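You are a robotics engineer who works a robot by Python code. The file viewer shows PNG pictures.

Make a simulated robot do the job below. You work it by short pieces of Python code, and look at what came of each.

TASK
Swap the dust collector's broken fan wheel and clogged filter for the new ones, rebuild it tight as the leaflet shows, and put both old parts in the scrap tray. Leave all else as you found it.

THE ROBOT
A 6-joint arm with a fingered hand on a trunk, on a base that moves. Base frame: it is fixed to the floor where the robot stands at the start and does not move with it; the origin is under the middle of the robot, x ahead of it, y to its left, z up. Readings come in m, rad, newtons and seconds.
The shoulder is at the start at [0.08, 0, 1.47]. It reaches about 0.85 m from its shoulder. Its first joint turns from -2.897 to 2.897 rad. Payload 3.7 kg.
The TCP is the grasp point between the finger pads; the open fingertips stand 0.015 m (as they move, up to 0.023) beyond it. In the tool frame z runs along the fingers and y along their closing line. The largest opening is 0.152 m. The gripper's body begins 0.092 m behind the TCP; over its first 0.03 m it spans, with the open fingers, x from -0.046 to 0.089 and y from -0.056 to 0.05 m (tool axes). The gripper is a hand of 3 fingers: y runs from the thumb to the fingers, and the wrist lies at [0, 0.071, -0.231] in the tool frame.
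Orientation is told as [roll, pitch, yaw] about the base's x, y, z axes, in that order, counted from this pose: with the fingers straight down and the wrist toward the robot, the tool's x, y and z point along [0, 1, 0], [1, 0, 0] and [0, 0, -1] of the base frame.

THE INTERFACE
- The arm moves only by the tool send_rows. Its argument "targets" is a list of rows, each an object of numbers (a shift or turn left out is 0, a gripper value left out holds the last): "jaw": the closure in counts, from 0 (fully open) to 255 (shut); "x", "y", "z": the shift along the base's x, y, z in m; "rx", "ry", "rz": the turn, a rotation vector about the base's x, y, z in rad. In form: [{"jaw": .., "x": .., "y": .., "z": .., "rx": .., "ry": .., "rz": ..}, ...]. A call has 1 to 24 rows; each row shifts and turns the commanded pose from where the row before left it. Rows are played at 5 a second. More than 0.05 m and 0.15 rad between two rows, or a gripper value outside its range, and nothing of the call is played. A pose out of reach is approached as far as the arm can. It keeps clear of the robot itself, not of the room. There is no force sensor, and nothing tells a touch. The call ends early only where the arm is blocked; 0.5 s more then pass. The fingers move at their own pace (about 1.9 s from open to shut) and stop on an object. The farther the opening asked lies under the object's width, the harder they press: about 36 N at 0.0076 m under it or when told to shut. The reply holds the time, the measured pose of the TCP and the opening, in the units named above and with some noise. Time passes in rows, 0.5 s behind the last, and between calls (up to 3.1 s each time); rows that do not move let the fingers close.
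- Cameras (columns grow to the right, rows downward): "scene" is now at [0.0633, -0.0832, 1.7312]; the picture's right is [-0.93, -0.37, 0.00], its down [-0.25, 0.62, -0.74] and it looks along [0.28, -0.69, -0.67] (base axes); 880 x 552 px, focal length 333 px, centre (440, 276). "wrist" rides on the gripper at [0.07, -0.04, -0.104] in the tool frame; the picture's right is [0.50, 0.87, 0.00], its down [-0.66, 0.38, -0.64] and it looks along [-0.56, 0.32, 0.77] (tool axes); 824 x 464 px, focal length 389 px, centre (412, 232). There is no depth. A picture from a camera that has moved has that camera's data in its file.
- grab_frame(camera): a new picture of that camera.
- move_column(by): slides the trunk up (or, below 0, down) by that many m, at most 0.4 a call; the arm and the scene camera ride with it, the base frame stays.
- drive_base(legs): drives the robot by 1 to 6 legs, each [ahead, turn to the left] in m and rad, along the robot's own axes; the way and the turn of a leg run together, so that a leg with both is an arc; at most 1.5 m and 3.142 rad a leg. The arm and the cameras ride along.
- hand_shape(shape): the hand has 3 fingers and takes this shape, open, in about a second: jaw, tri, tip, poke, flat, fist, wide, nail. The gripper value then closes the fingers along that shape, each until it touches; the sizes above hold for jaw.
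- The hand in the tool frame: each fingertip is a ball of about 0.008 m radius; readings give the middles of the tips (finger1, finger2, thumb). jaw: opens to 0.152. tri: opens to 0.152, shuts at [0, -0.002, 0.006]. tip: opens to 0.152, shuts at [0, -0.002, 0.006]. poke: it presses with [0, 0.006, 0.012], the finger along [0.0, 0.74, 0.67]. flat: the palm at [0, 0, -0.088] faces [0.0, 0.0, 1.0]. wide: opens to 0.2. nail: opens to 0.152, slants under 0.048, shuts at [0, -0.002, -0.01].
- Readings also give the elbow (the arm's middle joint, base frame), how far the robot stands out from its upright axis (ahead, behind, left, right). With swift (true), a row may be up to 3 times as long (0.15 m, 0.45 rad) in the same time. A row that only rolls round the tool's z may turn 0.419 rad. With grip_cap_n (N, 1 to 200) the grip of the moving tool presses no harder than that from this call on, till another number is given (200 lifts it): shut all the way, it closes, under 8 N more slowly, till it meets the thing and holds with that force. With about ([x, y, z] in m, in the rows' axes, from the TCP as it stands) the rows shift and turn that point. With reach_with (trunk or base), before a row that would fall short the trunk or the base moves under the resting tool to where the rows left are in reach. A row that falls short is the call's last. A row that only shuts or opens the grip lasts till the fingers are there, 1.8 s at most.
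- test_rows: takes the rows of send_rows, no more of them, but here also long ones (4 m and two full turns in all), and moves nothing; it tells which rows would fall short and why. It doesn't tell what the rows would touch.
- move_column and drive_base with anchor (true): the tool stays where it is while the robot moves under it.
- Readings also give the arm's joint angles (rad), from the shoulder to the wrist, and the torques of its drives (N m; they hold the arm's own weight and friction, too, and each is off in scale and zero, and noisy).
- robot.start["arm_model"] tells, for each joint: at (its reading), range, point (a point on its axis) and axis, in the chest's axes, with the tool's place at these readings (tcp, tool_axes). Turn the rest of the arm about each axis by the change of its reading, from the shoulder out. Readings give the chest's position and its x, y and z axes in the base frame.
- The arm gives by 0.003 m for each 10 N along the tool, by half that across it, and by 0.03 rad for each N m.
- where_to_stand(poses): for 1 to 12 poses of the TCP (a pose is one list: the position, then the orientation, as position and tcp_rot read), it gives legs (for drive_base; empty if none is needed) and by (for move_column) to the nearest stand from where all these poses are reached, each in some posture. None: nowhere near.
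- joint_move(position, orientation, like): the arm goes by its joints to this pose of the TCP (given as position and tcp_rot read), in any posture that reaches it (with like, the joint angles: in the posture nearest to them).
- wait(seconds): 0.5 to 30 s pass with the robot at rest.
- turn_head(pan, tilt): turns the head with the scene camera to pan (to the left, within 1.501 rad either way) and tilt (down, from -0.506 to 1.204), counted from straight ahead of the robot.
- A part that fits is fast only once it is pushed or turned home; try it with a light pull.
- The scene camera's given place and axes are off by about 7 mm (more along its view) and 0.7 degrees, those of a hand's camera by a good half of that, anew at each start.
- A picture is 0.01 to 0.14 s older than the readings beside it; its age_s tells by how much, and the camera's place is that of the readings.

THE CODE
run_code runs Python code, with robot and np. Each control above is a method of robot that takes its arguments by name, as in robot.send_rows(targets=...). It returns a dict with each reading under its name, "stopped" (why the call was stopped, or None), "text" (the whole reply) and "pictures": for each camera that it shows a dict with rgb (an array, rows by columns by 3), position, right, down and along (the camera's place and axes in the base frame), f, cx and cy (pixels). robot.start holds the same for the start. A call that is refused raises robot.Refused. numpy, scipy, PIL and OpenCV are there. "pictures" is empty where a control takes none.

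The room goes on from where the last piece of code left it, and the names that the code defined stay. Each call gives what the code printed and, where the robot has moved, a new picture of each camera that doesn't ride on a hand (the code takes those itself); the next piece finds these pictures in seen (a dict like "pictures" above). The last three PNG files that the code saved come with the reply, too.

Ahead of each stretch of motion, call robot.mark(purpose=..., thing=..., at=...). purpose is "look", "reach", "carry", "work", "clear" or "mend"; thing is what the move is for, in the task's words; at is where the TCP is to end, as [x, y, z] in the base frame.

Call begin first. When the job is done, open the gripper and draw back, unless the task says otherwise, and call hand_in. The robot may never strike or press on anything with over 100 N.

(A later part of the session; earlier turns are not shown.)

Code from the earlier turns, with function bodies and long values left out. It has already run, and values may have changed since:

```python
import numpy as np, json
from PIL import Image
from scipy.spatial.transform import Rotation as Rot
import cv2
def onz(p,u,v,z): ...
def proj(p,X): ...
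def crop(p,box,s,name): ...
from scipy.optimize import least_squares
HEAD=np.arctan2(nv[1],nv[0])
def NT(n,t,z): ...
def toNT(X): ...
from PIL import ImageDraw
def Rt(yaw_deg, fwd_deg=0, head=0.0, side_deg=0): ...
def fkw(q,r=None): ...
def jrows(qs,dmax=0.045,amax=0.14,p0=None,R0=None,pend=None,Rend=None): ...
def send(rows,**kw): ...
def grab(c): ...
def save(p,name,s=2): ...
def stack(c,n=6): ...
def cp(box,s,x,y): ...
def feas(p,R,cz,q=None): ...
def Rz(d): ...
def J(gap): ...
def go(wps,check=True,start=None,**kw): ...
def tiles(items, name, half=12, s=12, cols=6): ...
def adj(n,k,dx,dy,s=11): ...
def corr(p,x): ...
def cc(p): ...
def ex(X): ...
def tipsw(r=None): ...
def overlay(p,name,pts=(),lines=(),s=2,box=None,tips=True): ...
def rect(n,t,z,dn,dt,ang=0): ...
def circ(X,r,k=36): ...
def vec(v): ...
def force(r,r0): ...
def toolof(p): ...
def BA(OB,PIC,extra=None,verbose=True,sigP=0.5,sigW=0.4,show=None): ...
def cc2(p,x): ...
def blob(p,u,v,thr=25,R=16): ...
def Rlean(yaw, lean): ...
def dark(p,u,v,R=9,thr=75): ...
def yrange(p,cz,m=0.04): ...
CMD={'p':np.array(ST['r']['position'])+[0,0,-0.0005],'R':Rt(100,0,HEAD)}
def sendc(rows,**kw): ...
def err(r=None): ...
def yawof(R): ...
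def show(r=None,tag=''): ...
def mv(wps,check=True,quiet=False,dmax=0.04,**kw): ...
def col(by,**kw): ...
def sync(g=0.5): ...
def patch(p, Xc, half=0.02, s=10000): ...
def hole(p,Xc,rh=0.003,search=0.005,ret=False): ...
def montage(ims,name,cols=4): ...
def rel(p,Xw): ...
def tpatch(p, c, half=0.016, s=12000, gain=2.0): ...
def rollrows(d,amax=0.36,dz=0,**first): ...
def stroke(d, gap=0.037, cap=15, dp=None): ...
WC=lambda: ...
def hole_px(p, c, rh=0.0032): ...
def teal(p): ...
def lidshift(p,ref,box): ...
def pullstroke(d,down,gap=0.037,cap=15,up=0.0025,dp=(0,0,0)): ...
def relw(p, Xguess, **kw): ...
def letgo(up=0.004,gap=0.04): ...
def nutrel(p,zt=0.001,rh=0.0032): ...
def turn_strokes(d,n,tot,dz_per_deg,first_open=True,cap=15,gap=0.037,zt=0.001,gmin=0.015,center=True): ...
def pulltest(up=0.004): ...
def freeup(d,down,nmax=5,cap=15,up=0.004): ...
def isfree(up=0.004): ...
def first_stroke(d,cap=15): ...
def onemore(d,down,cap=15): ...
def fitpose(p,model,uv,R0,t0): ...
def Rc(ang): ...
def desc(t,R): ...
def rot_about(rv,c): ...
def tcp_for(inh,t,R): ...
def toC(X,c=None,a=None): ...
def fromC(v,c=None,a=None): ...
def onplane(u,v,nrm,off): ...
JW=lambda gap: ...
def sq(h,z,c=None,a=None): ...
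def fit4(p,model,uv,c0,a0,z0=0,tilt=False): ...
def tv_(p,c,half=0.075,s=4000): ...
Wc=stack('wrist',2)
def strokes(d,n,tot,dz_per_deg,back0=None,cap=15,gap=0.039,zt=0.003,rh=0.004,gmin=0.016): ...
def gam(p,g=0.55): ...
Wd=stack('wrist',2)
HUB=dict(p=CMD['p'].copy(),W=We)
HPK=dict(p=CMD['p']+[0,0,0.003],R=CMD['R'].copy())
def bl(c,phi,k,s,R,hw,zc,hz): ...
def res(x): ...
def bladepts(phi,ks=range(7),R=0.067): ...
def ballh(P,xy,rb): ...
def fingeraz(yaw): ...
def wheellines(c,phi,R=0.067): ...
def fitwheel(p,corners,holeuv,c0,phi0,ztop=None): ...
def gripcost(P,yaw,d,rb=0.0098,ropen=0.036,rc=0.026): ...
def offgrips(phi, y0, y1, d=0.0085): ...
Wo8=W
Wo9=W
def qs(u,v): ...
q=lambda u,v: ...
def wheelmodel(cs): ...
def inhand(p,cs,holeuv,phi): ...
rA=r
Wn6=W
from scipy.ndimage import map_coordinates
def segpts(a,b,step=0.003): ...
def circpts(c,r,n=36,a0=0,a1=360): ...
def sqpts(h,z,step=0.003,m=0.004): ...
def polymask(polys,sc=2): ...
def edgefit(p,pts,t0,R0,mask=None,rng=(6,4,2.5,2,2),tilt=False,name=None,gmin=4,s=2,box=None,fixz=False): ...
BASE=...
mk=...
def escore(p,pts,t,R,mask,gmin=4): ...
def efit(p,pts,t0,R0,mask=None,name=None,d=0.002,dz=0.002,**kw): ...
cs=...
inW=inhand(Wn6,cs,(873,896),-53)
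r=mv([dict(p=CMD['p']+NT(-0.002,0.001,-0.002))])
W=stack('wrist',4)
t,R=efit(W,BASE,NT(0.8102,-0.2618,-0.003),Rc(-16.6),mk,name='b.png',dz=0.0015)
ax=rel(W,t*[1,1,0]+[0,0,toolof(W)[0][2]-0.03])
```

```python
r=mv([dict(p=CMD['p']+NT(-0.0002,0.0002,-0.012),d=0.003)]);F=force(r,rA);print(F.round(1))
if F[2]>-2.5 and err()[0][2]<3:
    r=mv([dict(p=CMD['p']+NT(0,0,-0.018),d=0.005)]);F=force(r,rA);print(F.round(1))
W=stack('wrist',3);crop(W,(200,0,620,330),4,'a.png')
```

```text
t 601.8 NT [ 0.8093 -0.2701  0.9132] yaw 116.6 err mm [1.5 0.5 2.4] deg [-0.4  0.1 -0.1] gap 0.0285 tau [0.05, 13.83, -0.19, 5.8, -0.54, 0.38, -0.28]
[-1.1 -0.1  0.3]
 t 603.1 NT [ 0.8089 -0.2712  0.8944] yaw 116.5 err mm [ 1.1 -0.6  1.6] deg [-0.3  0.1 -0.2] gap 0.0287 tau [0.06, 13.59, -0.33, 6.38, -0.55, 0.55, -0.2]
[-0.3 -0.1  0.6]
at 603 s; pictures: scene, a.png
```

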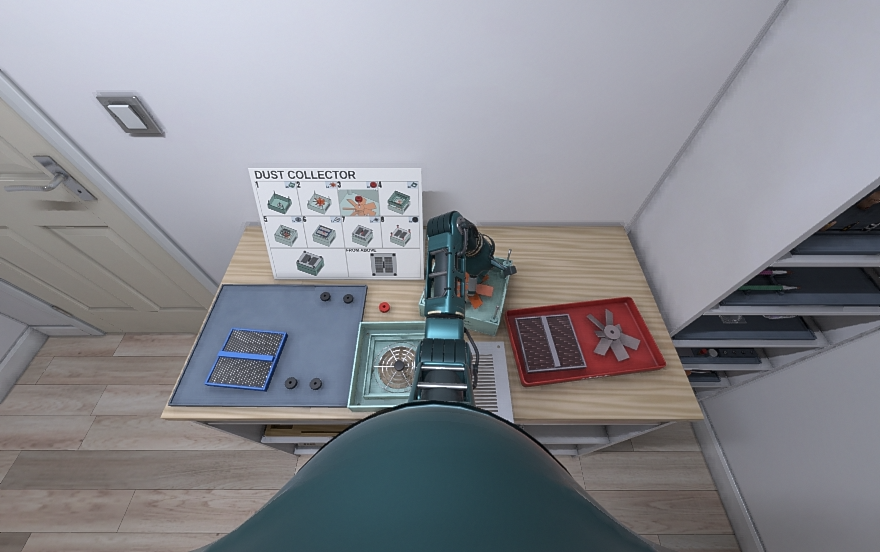

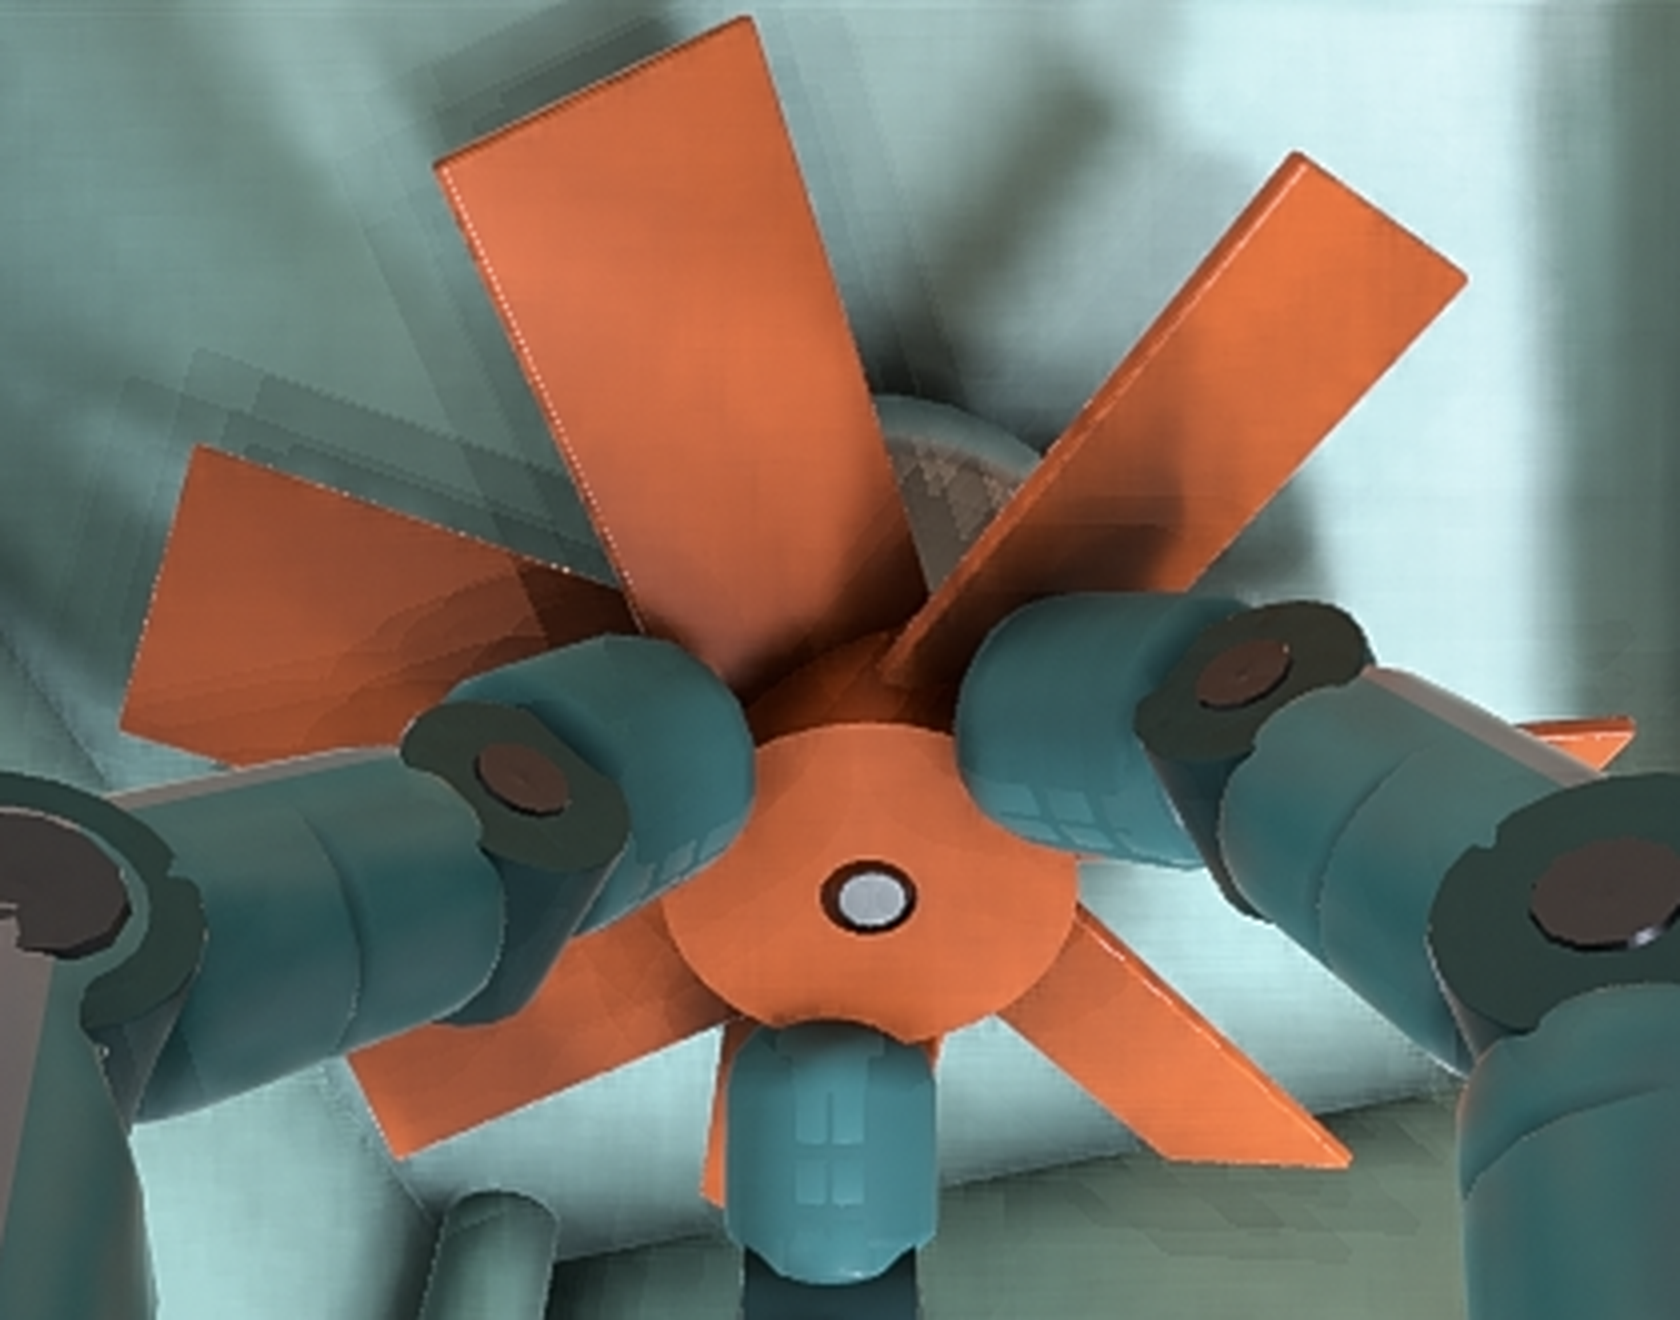

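```python
r=mv([dict(p=CMD['p']+NT(0,0,-0.0155),d=0.005)]);F=force(r,rA);print(F.round(1))
W=stack('wrist',3);Wn8=W
if F[2]>-2 :
    r=mv([dict(p=CMD['p']+NT(0,0,-0.002))]);F=force(r,rA);print(F.round(1))
robot.mark(purpose='clear',thing='new fan wheel',at=[float(v) for v in CMD['p']+[0,0,0.04]])
r=letgo(0.003,0.05);show(r)
W=stack('wrist',4);Wn9=W;crop(W,(200,0,620,330),4,'a.png')
```

```text
t 604.4 NT [ 0.8088 -0.2708  0.8823] yaw 116.8 err mm [ 1.  -0.2  5. ] deg [-0.3 -0.3  0.1] gap 0.0294 tau [0.24, 10.39, -0.26, 4.25, -0.05, 0.6, -0.09]
[ 1.2 -0.4 -7.5]
 t 606.1 NT [ 0.8089 -0.2721  0.8819] yaw 116.8 err mm [ 1.1 -1.5  1.6] deg [-0.4  0.1  0.1] gap 0.0545 tau [-0.04, 13.62, -0.15, 6.13, -0.44, 0.42, -0.18]
at 606 s; pictures: scene, a.png
```

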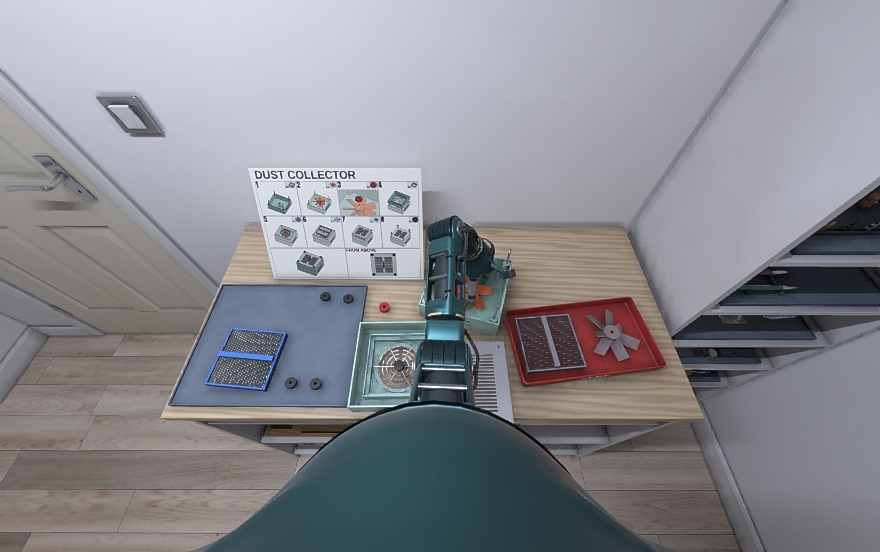

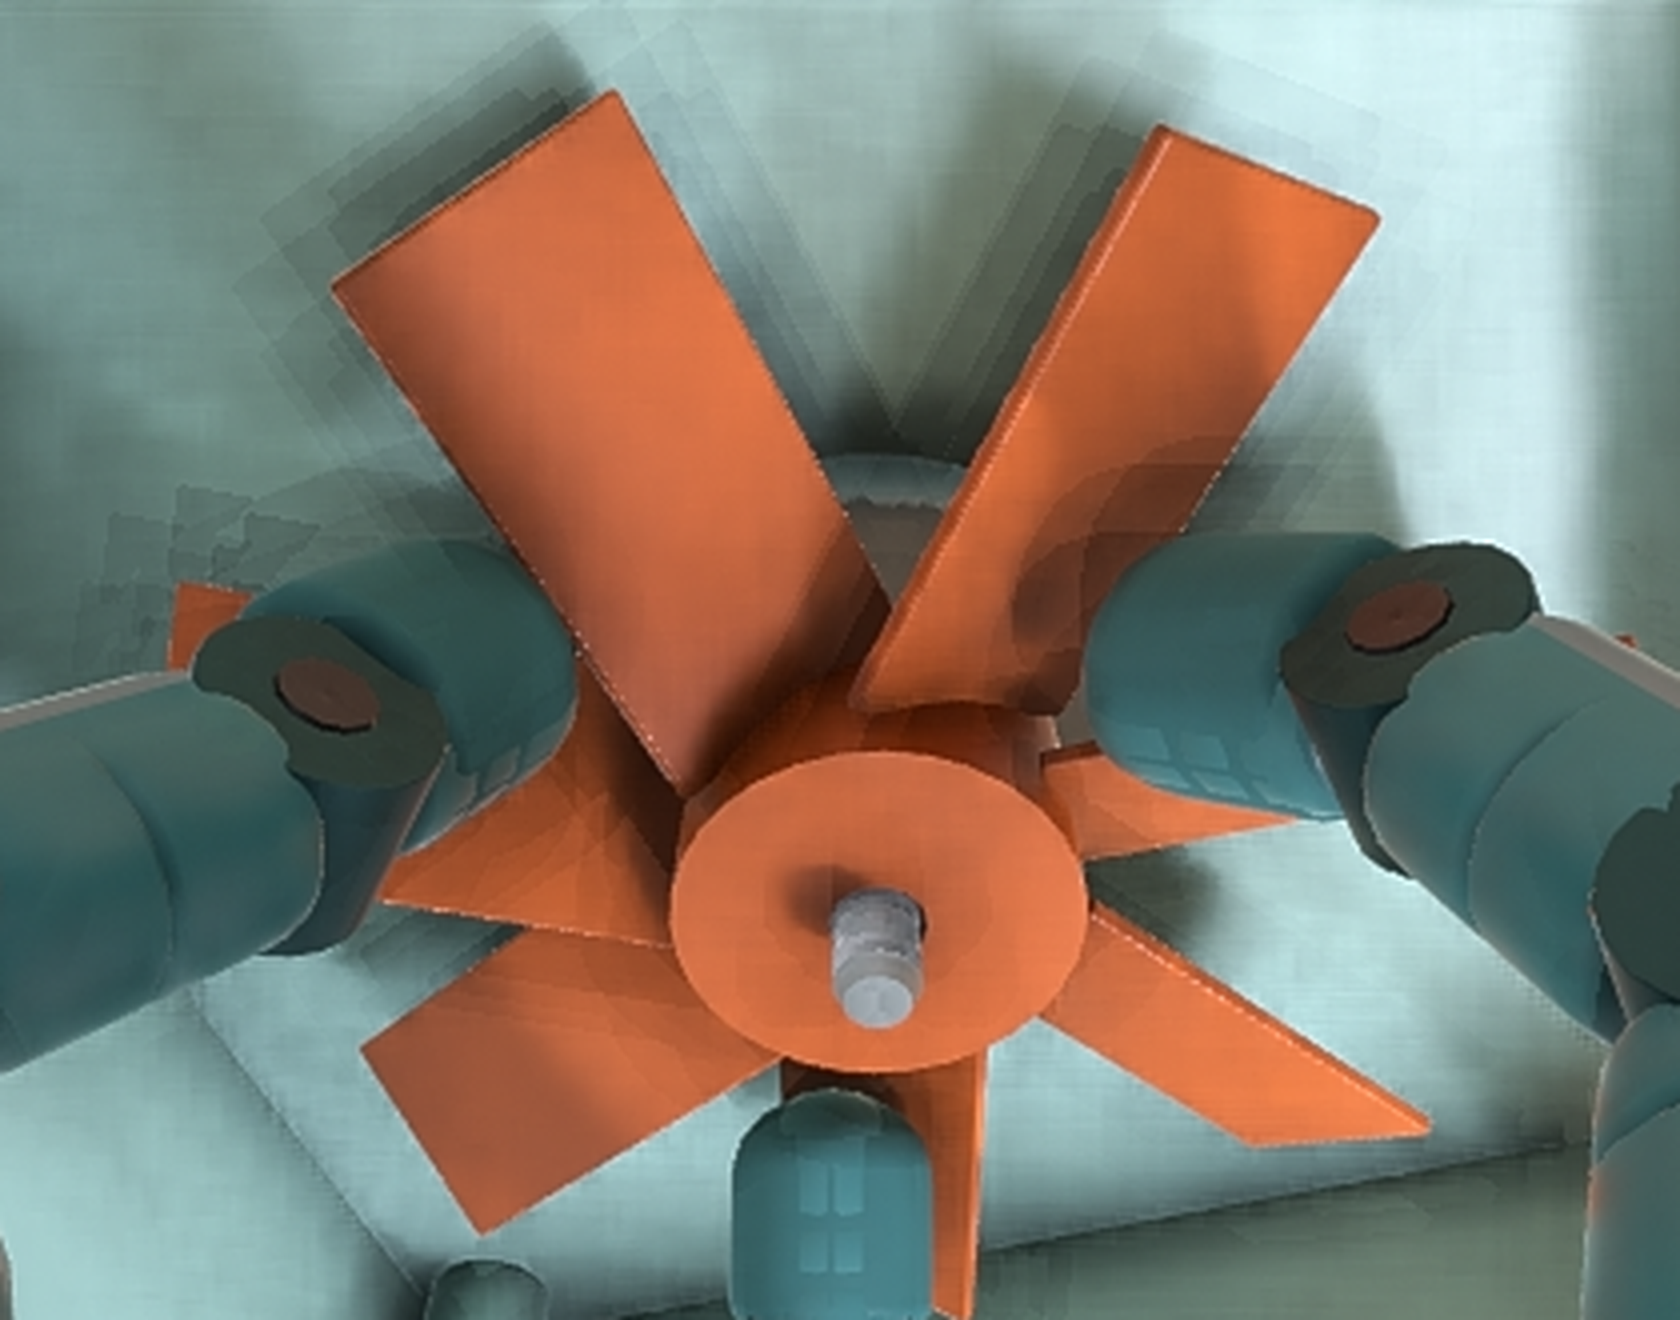

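```python
print(toNT(HPK['p']))
r=mv([dict(p=CMD['p']+[0,0,0.012],d=0.006),dict(p=CMD['p']+NT(0,0.004,0.04),d=0.028)],quiet=True)
W=stack('wrist',3);Wn10=W;crop(W,(200,0,620,330),3,'b.png')
hp=NT(0.765,-0.0445,0.8482)
robot.mark(purpose='reach',thing='red hub nut',at=[float(v) for v in hp])
r=mv([dict(p=NT(0.808,-0.25,0.968),R=Rt(124,0,HEAD),jaw=J(0.042)),dict(p=NT(0.805,-0.2,0.985),R=Rt(132,0,HEAD)),dict(p=NT(0.79,-0.11,0.985),R=Rt(146,0,HEAD)),dict(p=NT(0.768,-0.052,0.94),R=Rt(156,0,HEAD)),dict(p=hp+[0,0,0.025],R=Rt(160,0,HEAD)),dict(p=hp+[0,0,0.001],d=0.012)])
rA=r
W=stack('wrist',3);crop(W,(280,100,540,320),4,'a.png');dd,h=nutrel(W,0.003,0.004);print(toNT(h),toNT(dd),toolof(W)[0][2])
```

```text
[ 0.765 -0.045  0.848]
 t 610.5 NT [ 0.767  -0.0424  0.8514] yaw 159.7 err mm [2.  2.1 2.2] deg [-0.  -0.2 -0.3] gap 0.0419 tau [0.1, 11.7, -0.25, 6.3, -0.42, 0.58, -0.19]
[ 0.7665 -0.046   0.8467] [-0.0019 -0.0028 -0.003 ] 0.8496778391638025
at 611 s; pictures: scene, b.png, a.png
```

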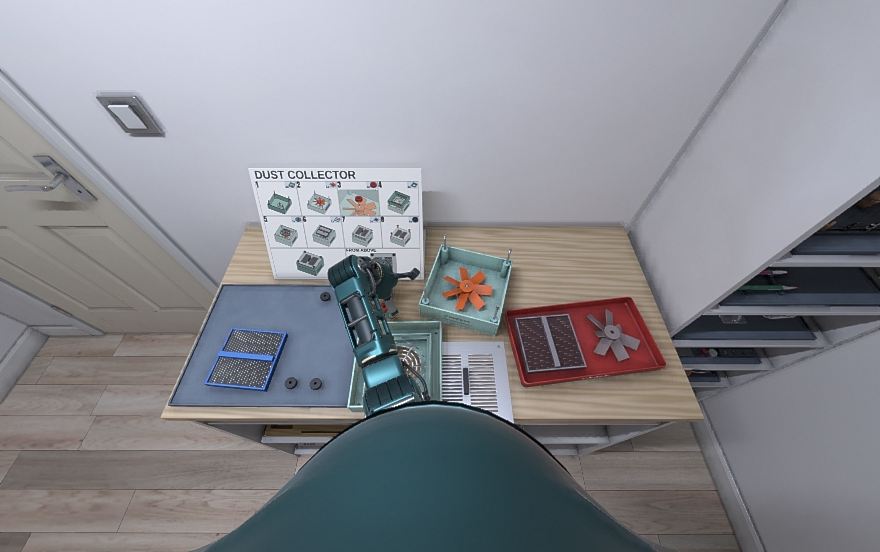

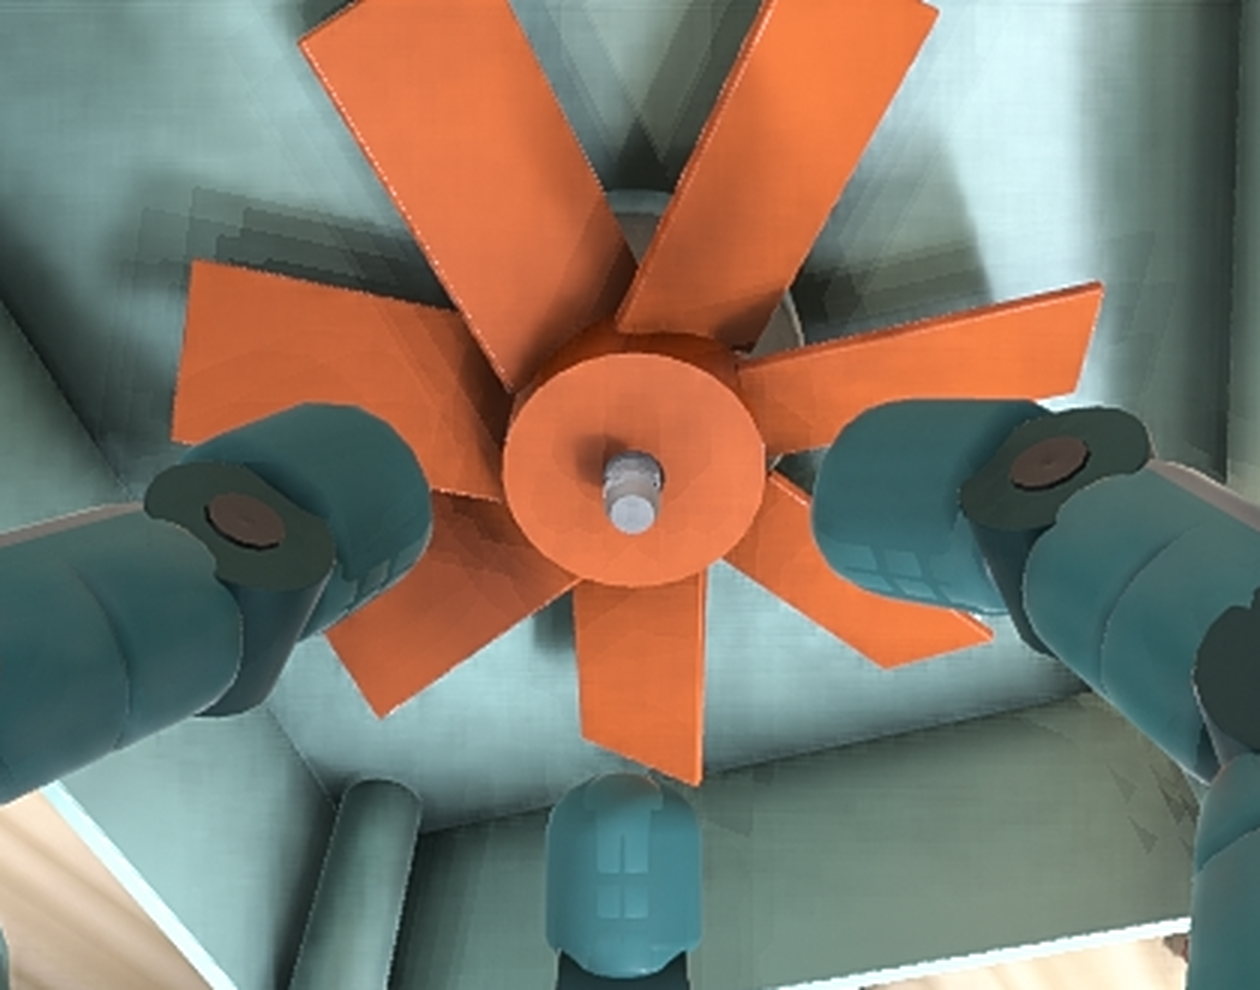

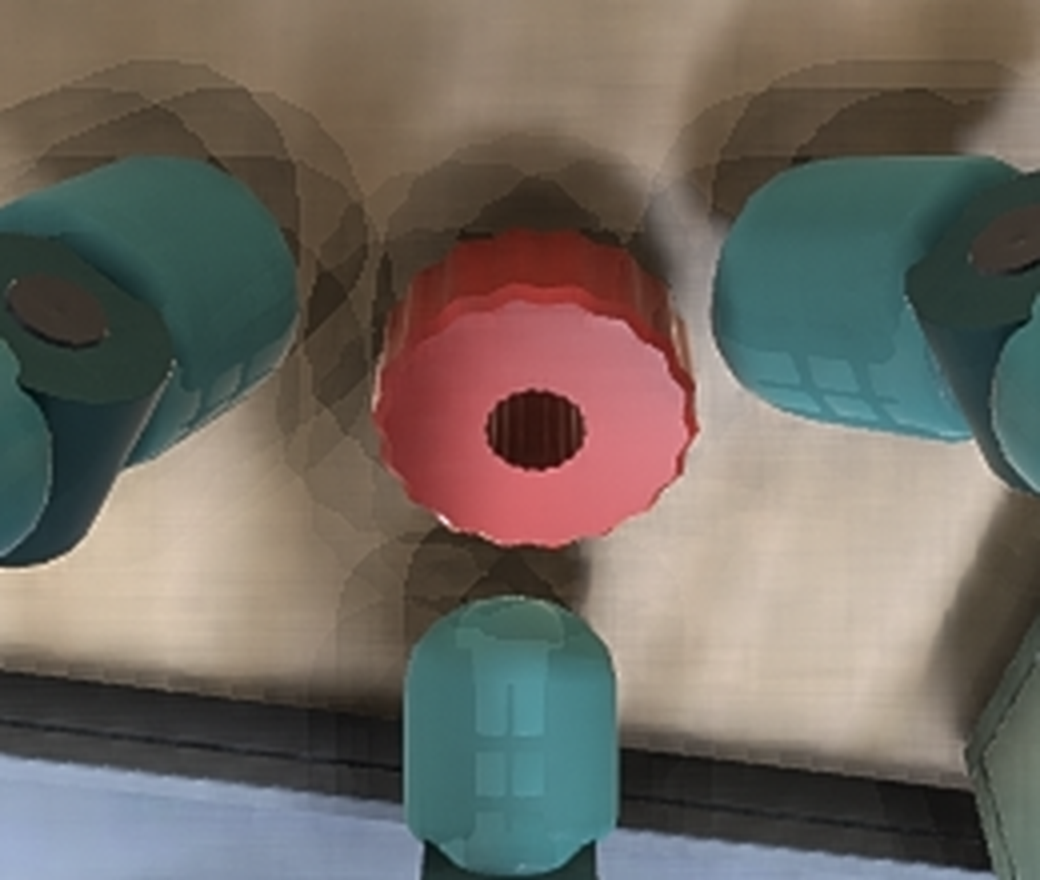

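```python
r=sendc([vec(NT(-0.002,-0.0015,-0.0012)),dict(jaw=255),dict(),dict()],grip_cap_n=12);show(r);print(r['fingertips'])
Wg=stack('wrist',3)
robot.mark(purpose='carry',thing='red hub nut',at=[float(v) for v in NT(0.81,-0.263,0.90)])
r=mv([dict(p=CMD['p']+[0,0,0.03],d=0.015)]);print(r['fingertips'])
W=stack('wrist',4);Wh1=W
montage([Image.fromarray(gam(p,0.8)['rgb']).crop((330,140,490,270)).resize((800,650),Image.LANCZOS) for p in (Wg,W)],'a.png',cols=2)
for p in (Wg,W): dd,h=nutrel(p,0.003,0.004);print(rel(p,h))
```

```text
t 612.0 NT [ 0.7654 -0.043   0.8492] yaw 159.7 err mm [2.4 3.  1.2] deg [-0.  -0.2 -0.3] gap 0.023 tau [-0.01, 11.77, -0.35, 5.71, -0.38, 0.69, -0.16]
[[0.0174, 0.0107, 0.006], [-0.0171, 0.0101, 0.0051], [0.0, -0.0173, 0.007]]
 t 612.8 NT [ 0.7661 -0.0447  0.8796] yaw 159.7 err mm [3.1 1.3 1.6] deg [ 0.  -0.4 -0.3] gap 0.0226 tau [-0.03, 12.86, -0.3, 5.63, -0.31, 0.61, -0.2]
[[0.0174, 0.0107, 0.006], [-0.0171, 0.0101, 0.0051], [0.0, -0.0173, 0.007]]
[0.0001 0.0016 0.003 ]
[0.0001 0.0019 0.003 ]
at 613 s; pictures: scene, a.png
```

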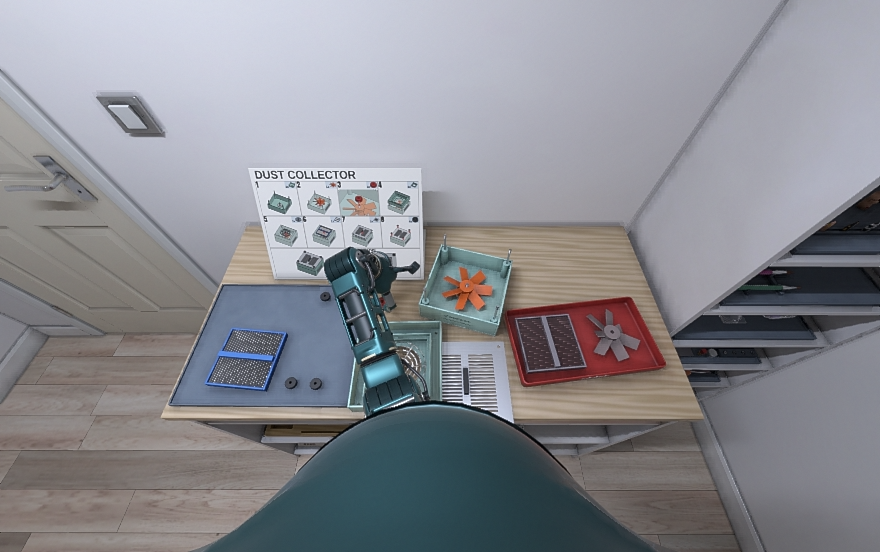

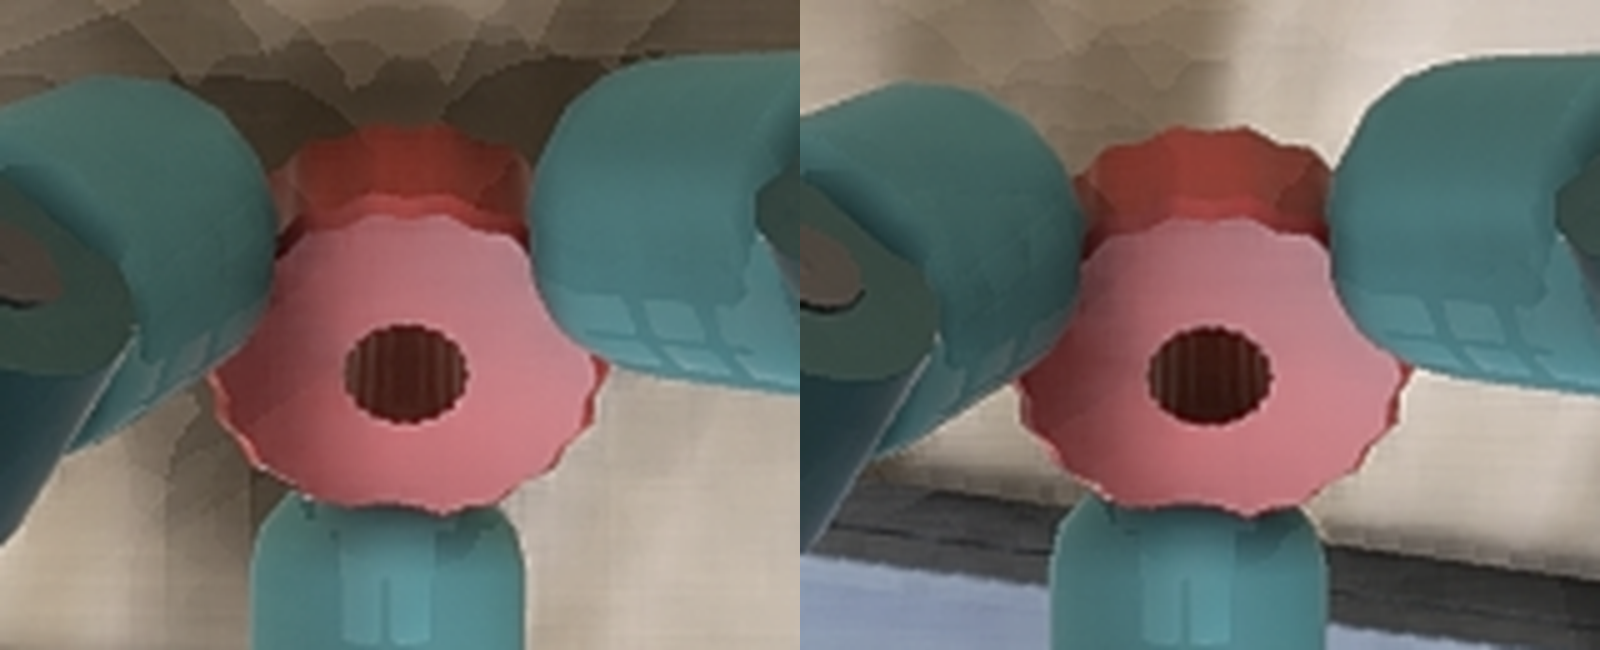

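```python
Rh=Rt(159,0,HEAD);inN=np.array([0.0001,0.0019,0.003])
pH=NT(0.8098,-0.2628,0)-Rh@inN*[1,1,0]
r=mv([dict(p=NT(0.768,-0.052,0.94)),dict(p=NT(0.79,-0.11,0.985),R=Rt(158,0,HEAD)),dict(p=NT(0.808,-0.21,0.985),R=Rt(157,0,HEAD)),dict(p=pH+NT(0,0.008,0.965)),dict(p=pH+[0,0,0.935],R=Rh,d=0.02)])
W=stack('wrist',4);Wh2=W;save(W,'a.png',2);crop(gam(W,0.8),(330,90,490,270),6,'b.png')
```

```text
t 615.5 NT [ 0.8114 -0.2606  0.9348] yaw 158.8 err mm [-0.3  2.8 -0.2] deg [-0.2 -0.2 -0.2] gap 0.0224 tau [-0.26, 12.68, -0.17, 6.31, -0.22, 0.78, -0.11]
at 615 s; pictures: scene, a.png, b.png
```

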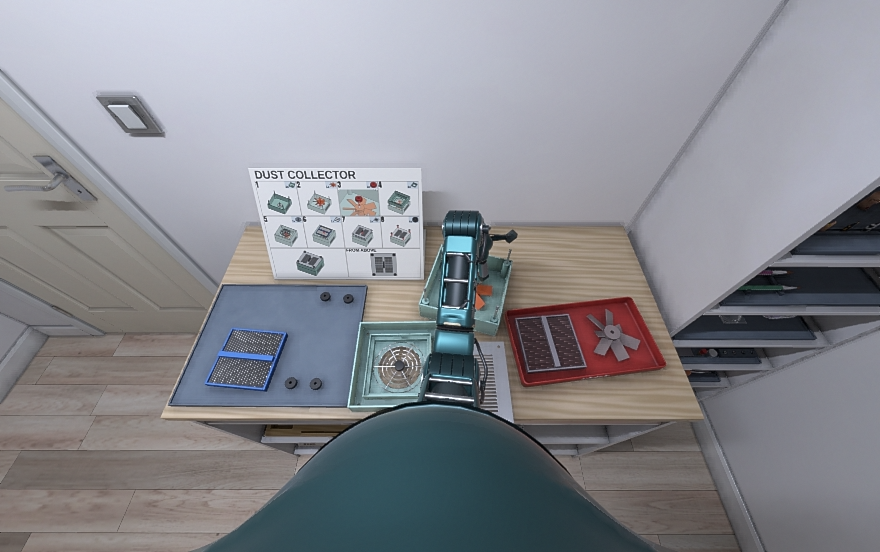

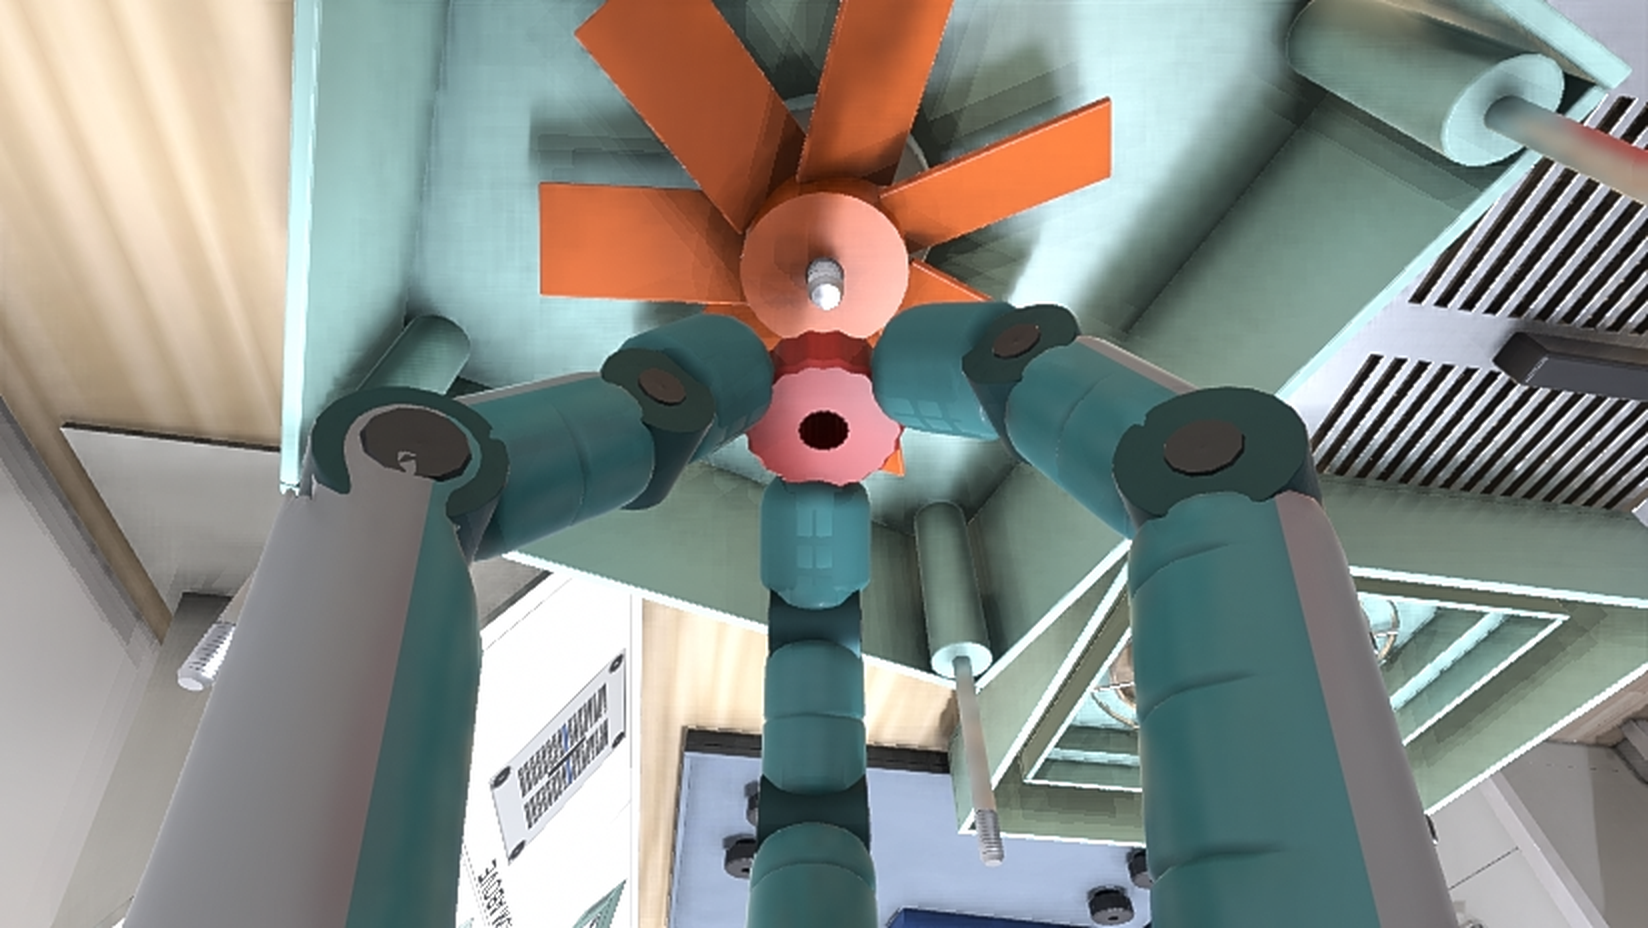

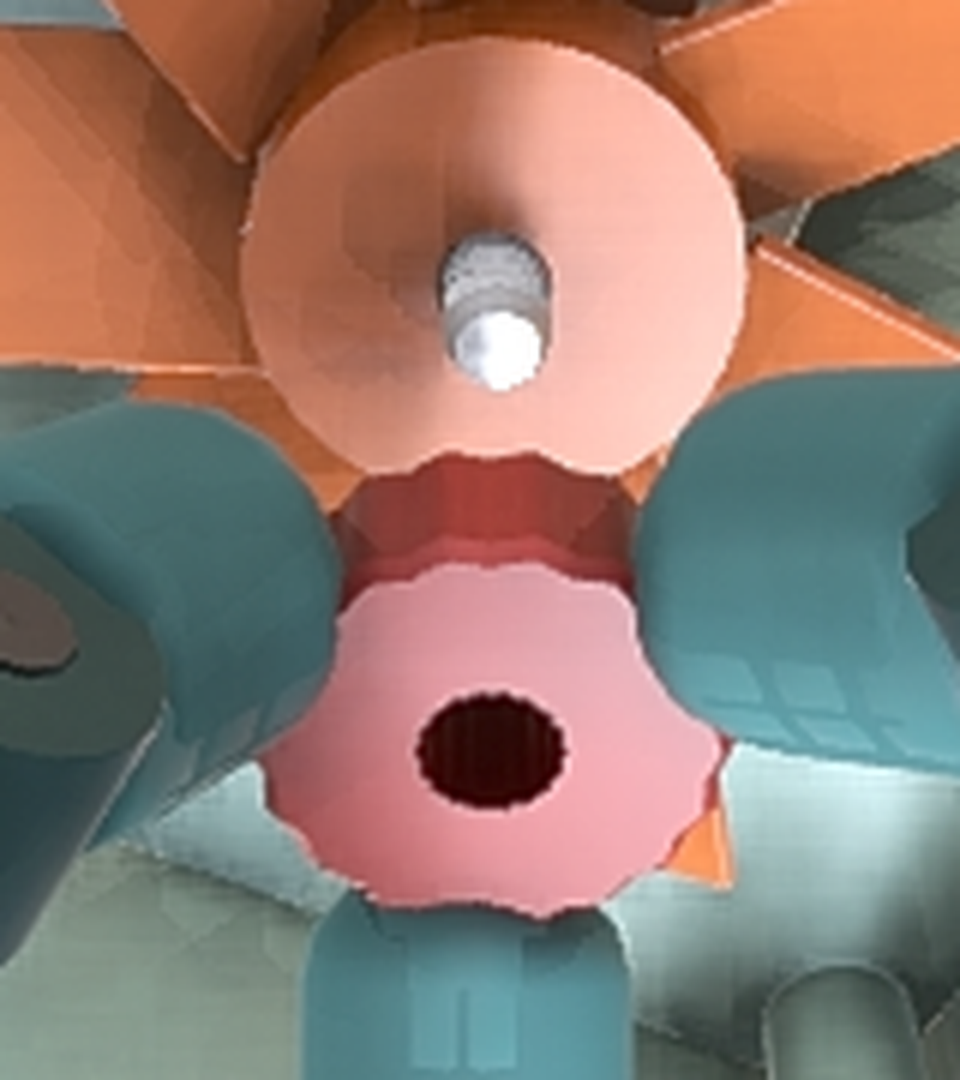

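```python
mkN=polymask([[(110,928),(270,480),(300,380),(440,370),(590,360),(600,335),(700,300),(950,290),(1090,295),(1200,380),(1320,400),(1460,928),(1125,928),(1115,545),(1000,455),(880,500),(885,928),(745,928),(750,500),(690,480),(490,570),(480,928)]])
def shaftrel(p,zt=0.018):
    t,R=efit(p,BASE,NT(0.8102,-0.2628,-0.002),Rc(-16.6),mkN,name='a.png',dz=0.0015)
    ax=rel(p,t*[1,1,0]+[0,0,toolof(p)[0][2]-zt]);return ax,t
ax,t=shaftrel(Wh2);print(ax)
tip=onz(cc(Wh2),330+499/6,90+350/6,0.8865+t[2]+0.002);print(toNT(tip),rel(Wh2,tip))
d=CMD['R']@((ax-inN)*[1,1,0]);print(toNT(d))
```

```text
pos [ 0.8082 -0.2618 -0.0027] ang -16.7 tilt(front up, left up) -0.0 0.0 n 260 med 0.48 score 9.39
[0.0018 0.0013 0.018 ]
[ 0.8081 -0.2614  0.8858] [0.0015 0.0017 0.0487]
[-0.0001 -0.0018 -0.    ]
at 615 s; pictures: a.png
```

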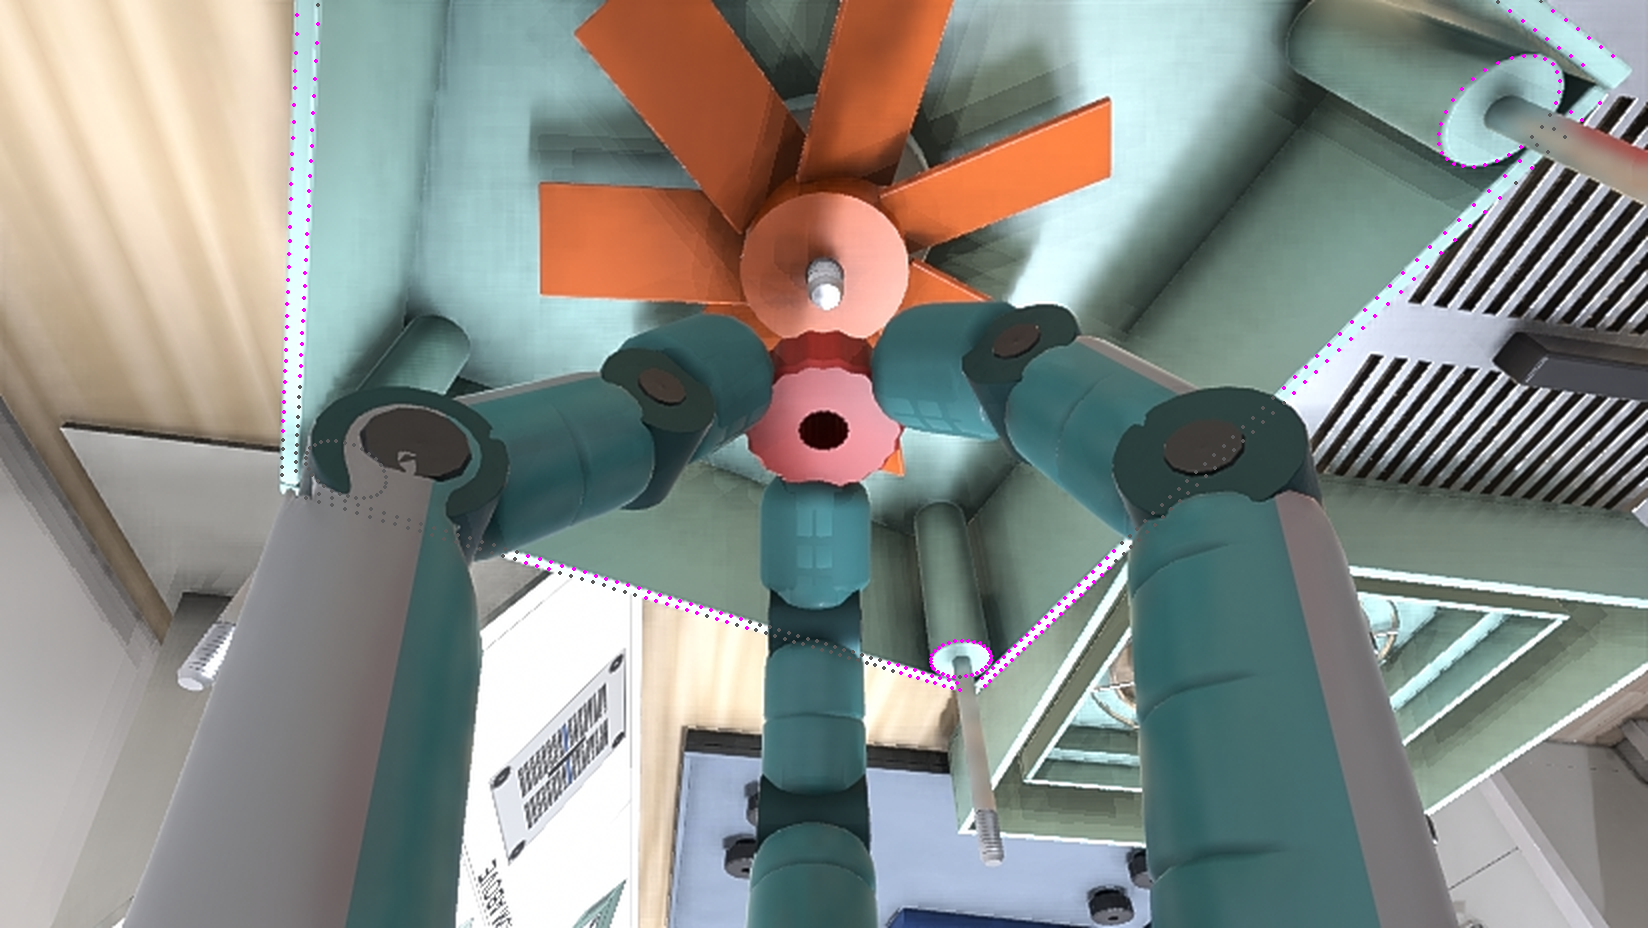

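```python
for p in (Wc,Wd,HUB['W']):
    ax,t=shaftrel(p,0.003);dd,h=nutrel(p,0.003,0.004);print(ax.round(4),rel(p,h).round(4))
r=mv([dict(p=CMD['p']+NT(0,-0.001,-0.027),d=0.01)]);rA=r
W=stack('wrist',4);Wh3=W
ax,t=shaftrel(W);dd,h=nutrel(W,0.003,0.004);inN=rel(W,h);print(ax,inN,toolof(W)[0][2]);d=CMD['R']@((ax-inN)*[1,1,0]);print(toNT(d))
```

```text
pos [ 0.8096 -0.2636 -0.0026] ang -16.7 tilt(front up, left up) -0.0 0.0 n 202 med 0.47 score 8.95
[-0.0011  0.0003  0.003 ] [-0.0006  0.      0.003 ]
pos [ 0.8096 -0.2617 -0.0025] ang -16.2 tilt(front up, left up) -0.0 0.0 n 254 med 0.51 score 9.09
[-0.0008  0.0016  0.003 ] [-0.0011  0.001   0.003 ]
pos [ 0.8094 -0.262  -0.0025] ang -16.8 tilt(front up, left up) -0.0 0.0 n 271 med 0.50 score 9.27
[-0.0016  0.0022  0.003 ] [-0.0011  0.0009  0.003 ]
 t 616.6 NT [ 0.8101 -0.2633  0.9092] yaw 158.7 err mm [-1.5  1.   1.2] deg [-0.2 -0.3 -0.3] gap 0.0225 tau [-0.16, 12.87, -0.13, 5.82, -0.17, 0.89, -0.14]
pos [ 0.8086 -0.2622 -0.0042] ang -16.8 tilt(front up, left up) -0.0 0.0 n 265 med 0.47 score 9.47
[-0.0011  0.002   0.018 ] [0.0002 0.0019 0.003 ] 0.9072093438136606
[ 0.0003  0.0012 -0.    ]
at 617 s; pictures: scene, a.png
```

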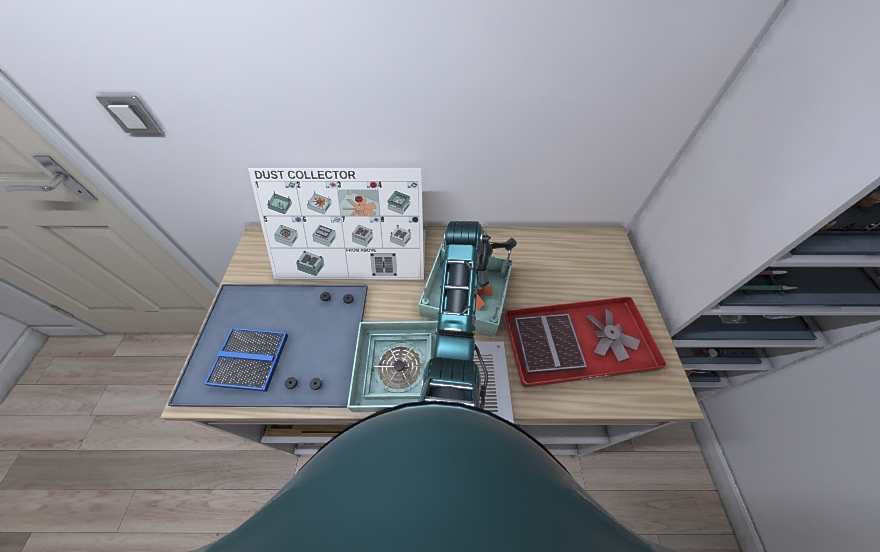

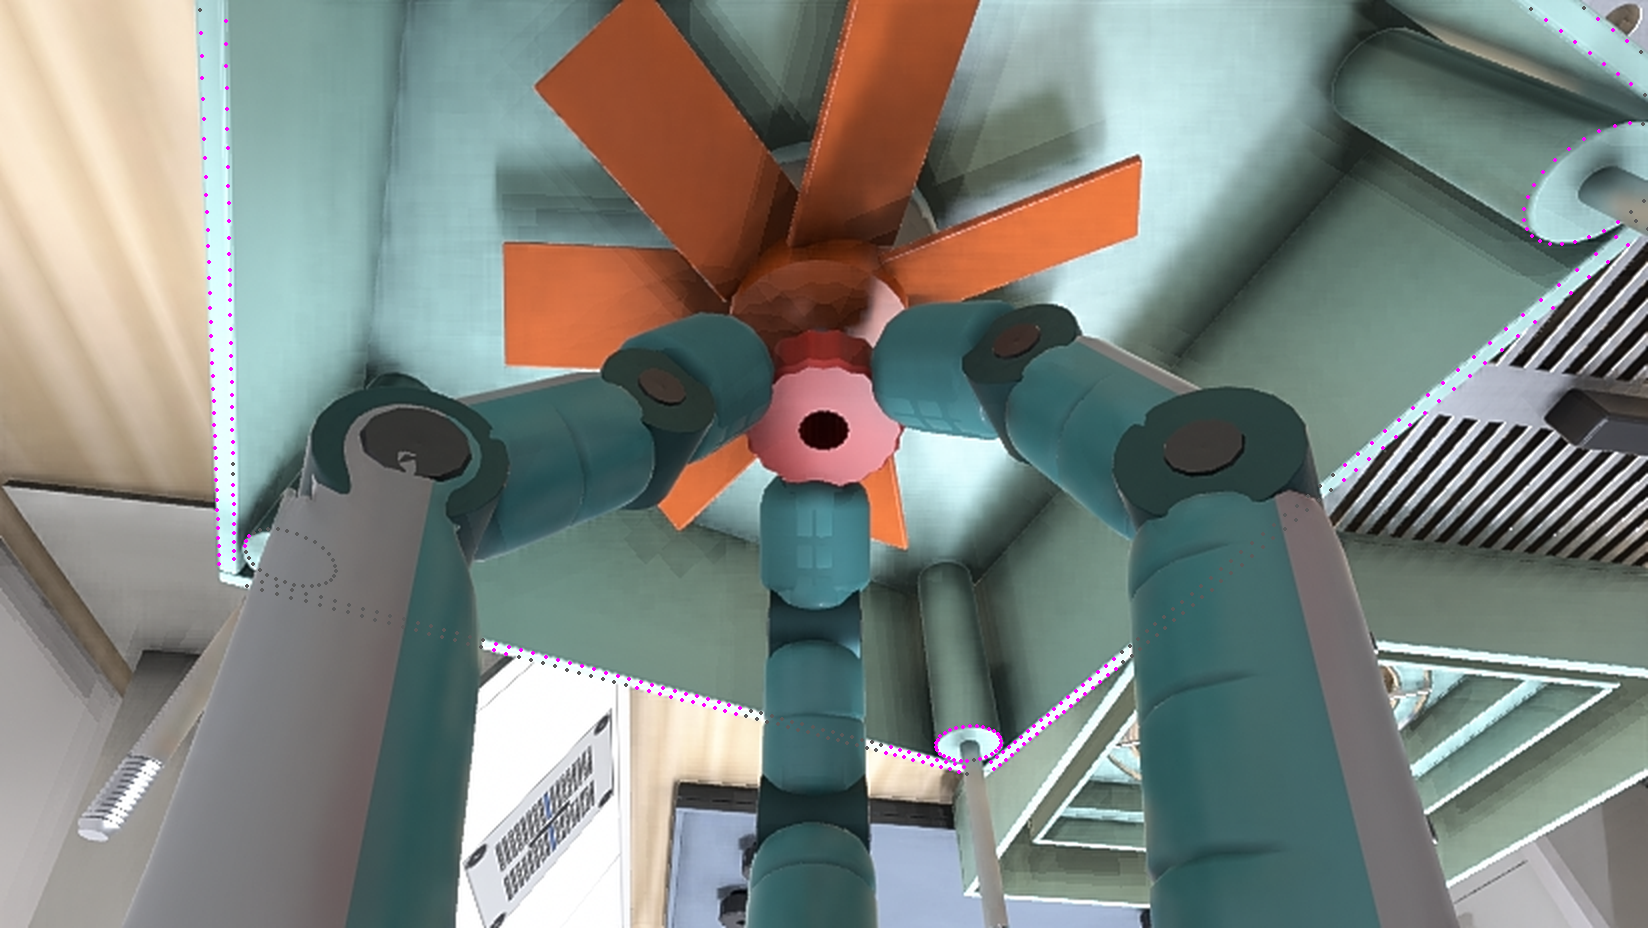

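```python
d=CMD['R']@np.array([-0.0011,-0.0006,0])*0.7
r=mv([dict(p=CMD['p']+d+[0,0,-0.002]),dict(p=CMD['p']+d+[0,0,-0.0125],d=0.003)]);print(force(r,rA).round(1))
W=stack('wrist',4);Wh4=W
ax,t=shaftrel(W);dd,h=nutrel(W,0.003,0.004);print(ax,rel(W,h),toolof(W)[0][2],toolof(W)[0][2]-t[2])
t,R=efit(Wd,BASE,NT(0.8102,-0.2628,-0.002),Rc(-16.6),mkN);print('ref free height',toolof(Wd)[0][2]-t[2])
```

```text
t 618.1 NT [ 0.8126 -0.2631  0.8994] yaw 158.7 err mm [0.3 0.8 3.9] deg [-0.2 -0.3 -0.3] gap 0.0225 tau [0.28, 12.77, -0.17, 5.54, -0.28, 1.54, -0.14]
[ 3.6 -1.3 -3.1]
pos [ 0.8096 -0.2607 -0.0027] ang -16.7 tilt(front up, left up) -0.0 0.0 n 230 med 0.49 score 9.14
[0.0001 0.0028 0.018 ] [-0.0001  0.0026  0.003 ] 0.8989692643476612 0.9017093634261394
pos [ 0.8096 -0.2619 -0.0024] ang -16.2 tilt(front up, left up) -0.0 0.0 n 251 med 0.49 score 9.08
ref free height 0.9036442202231239
at 618 s; pictures: scene, a.png
```

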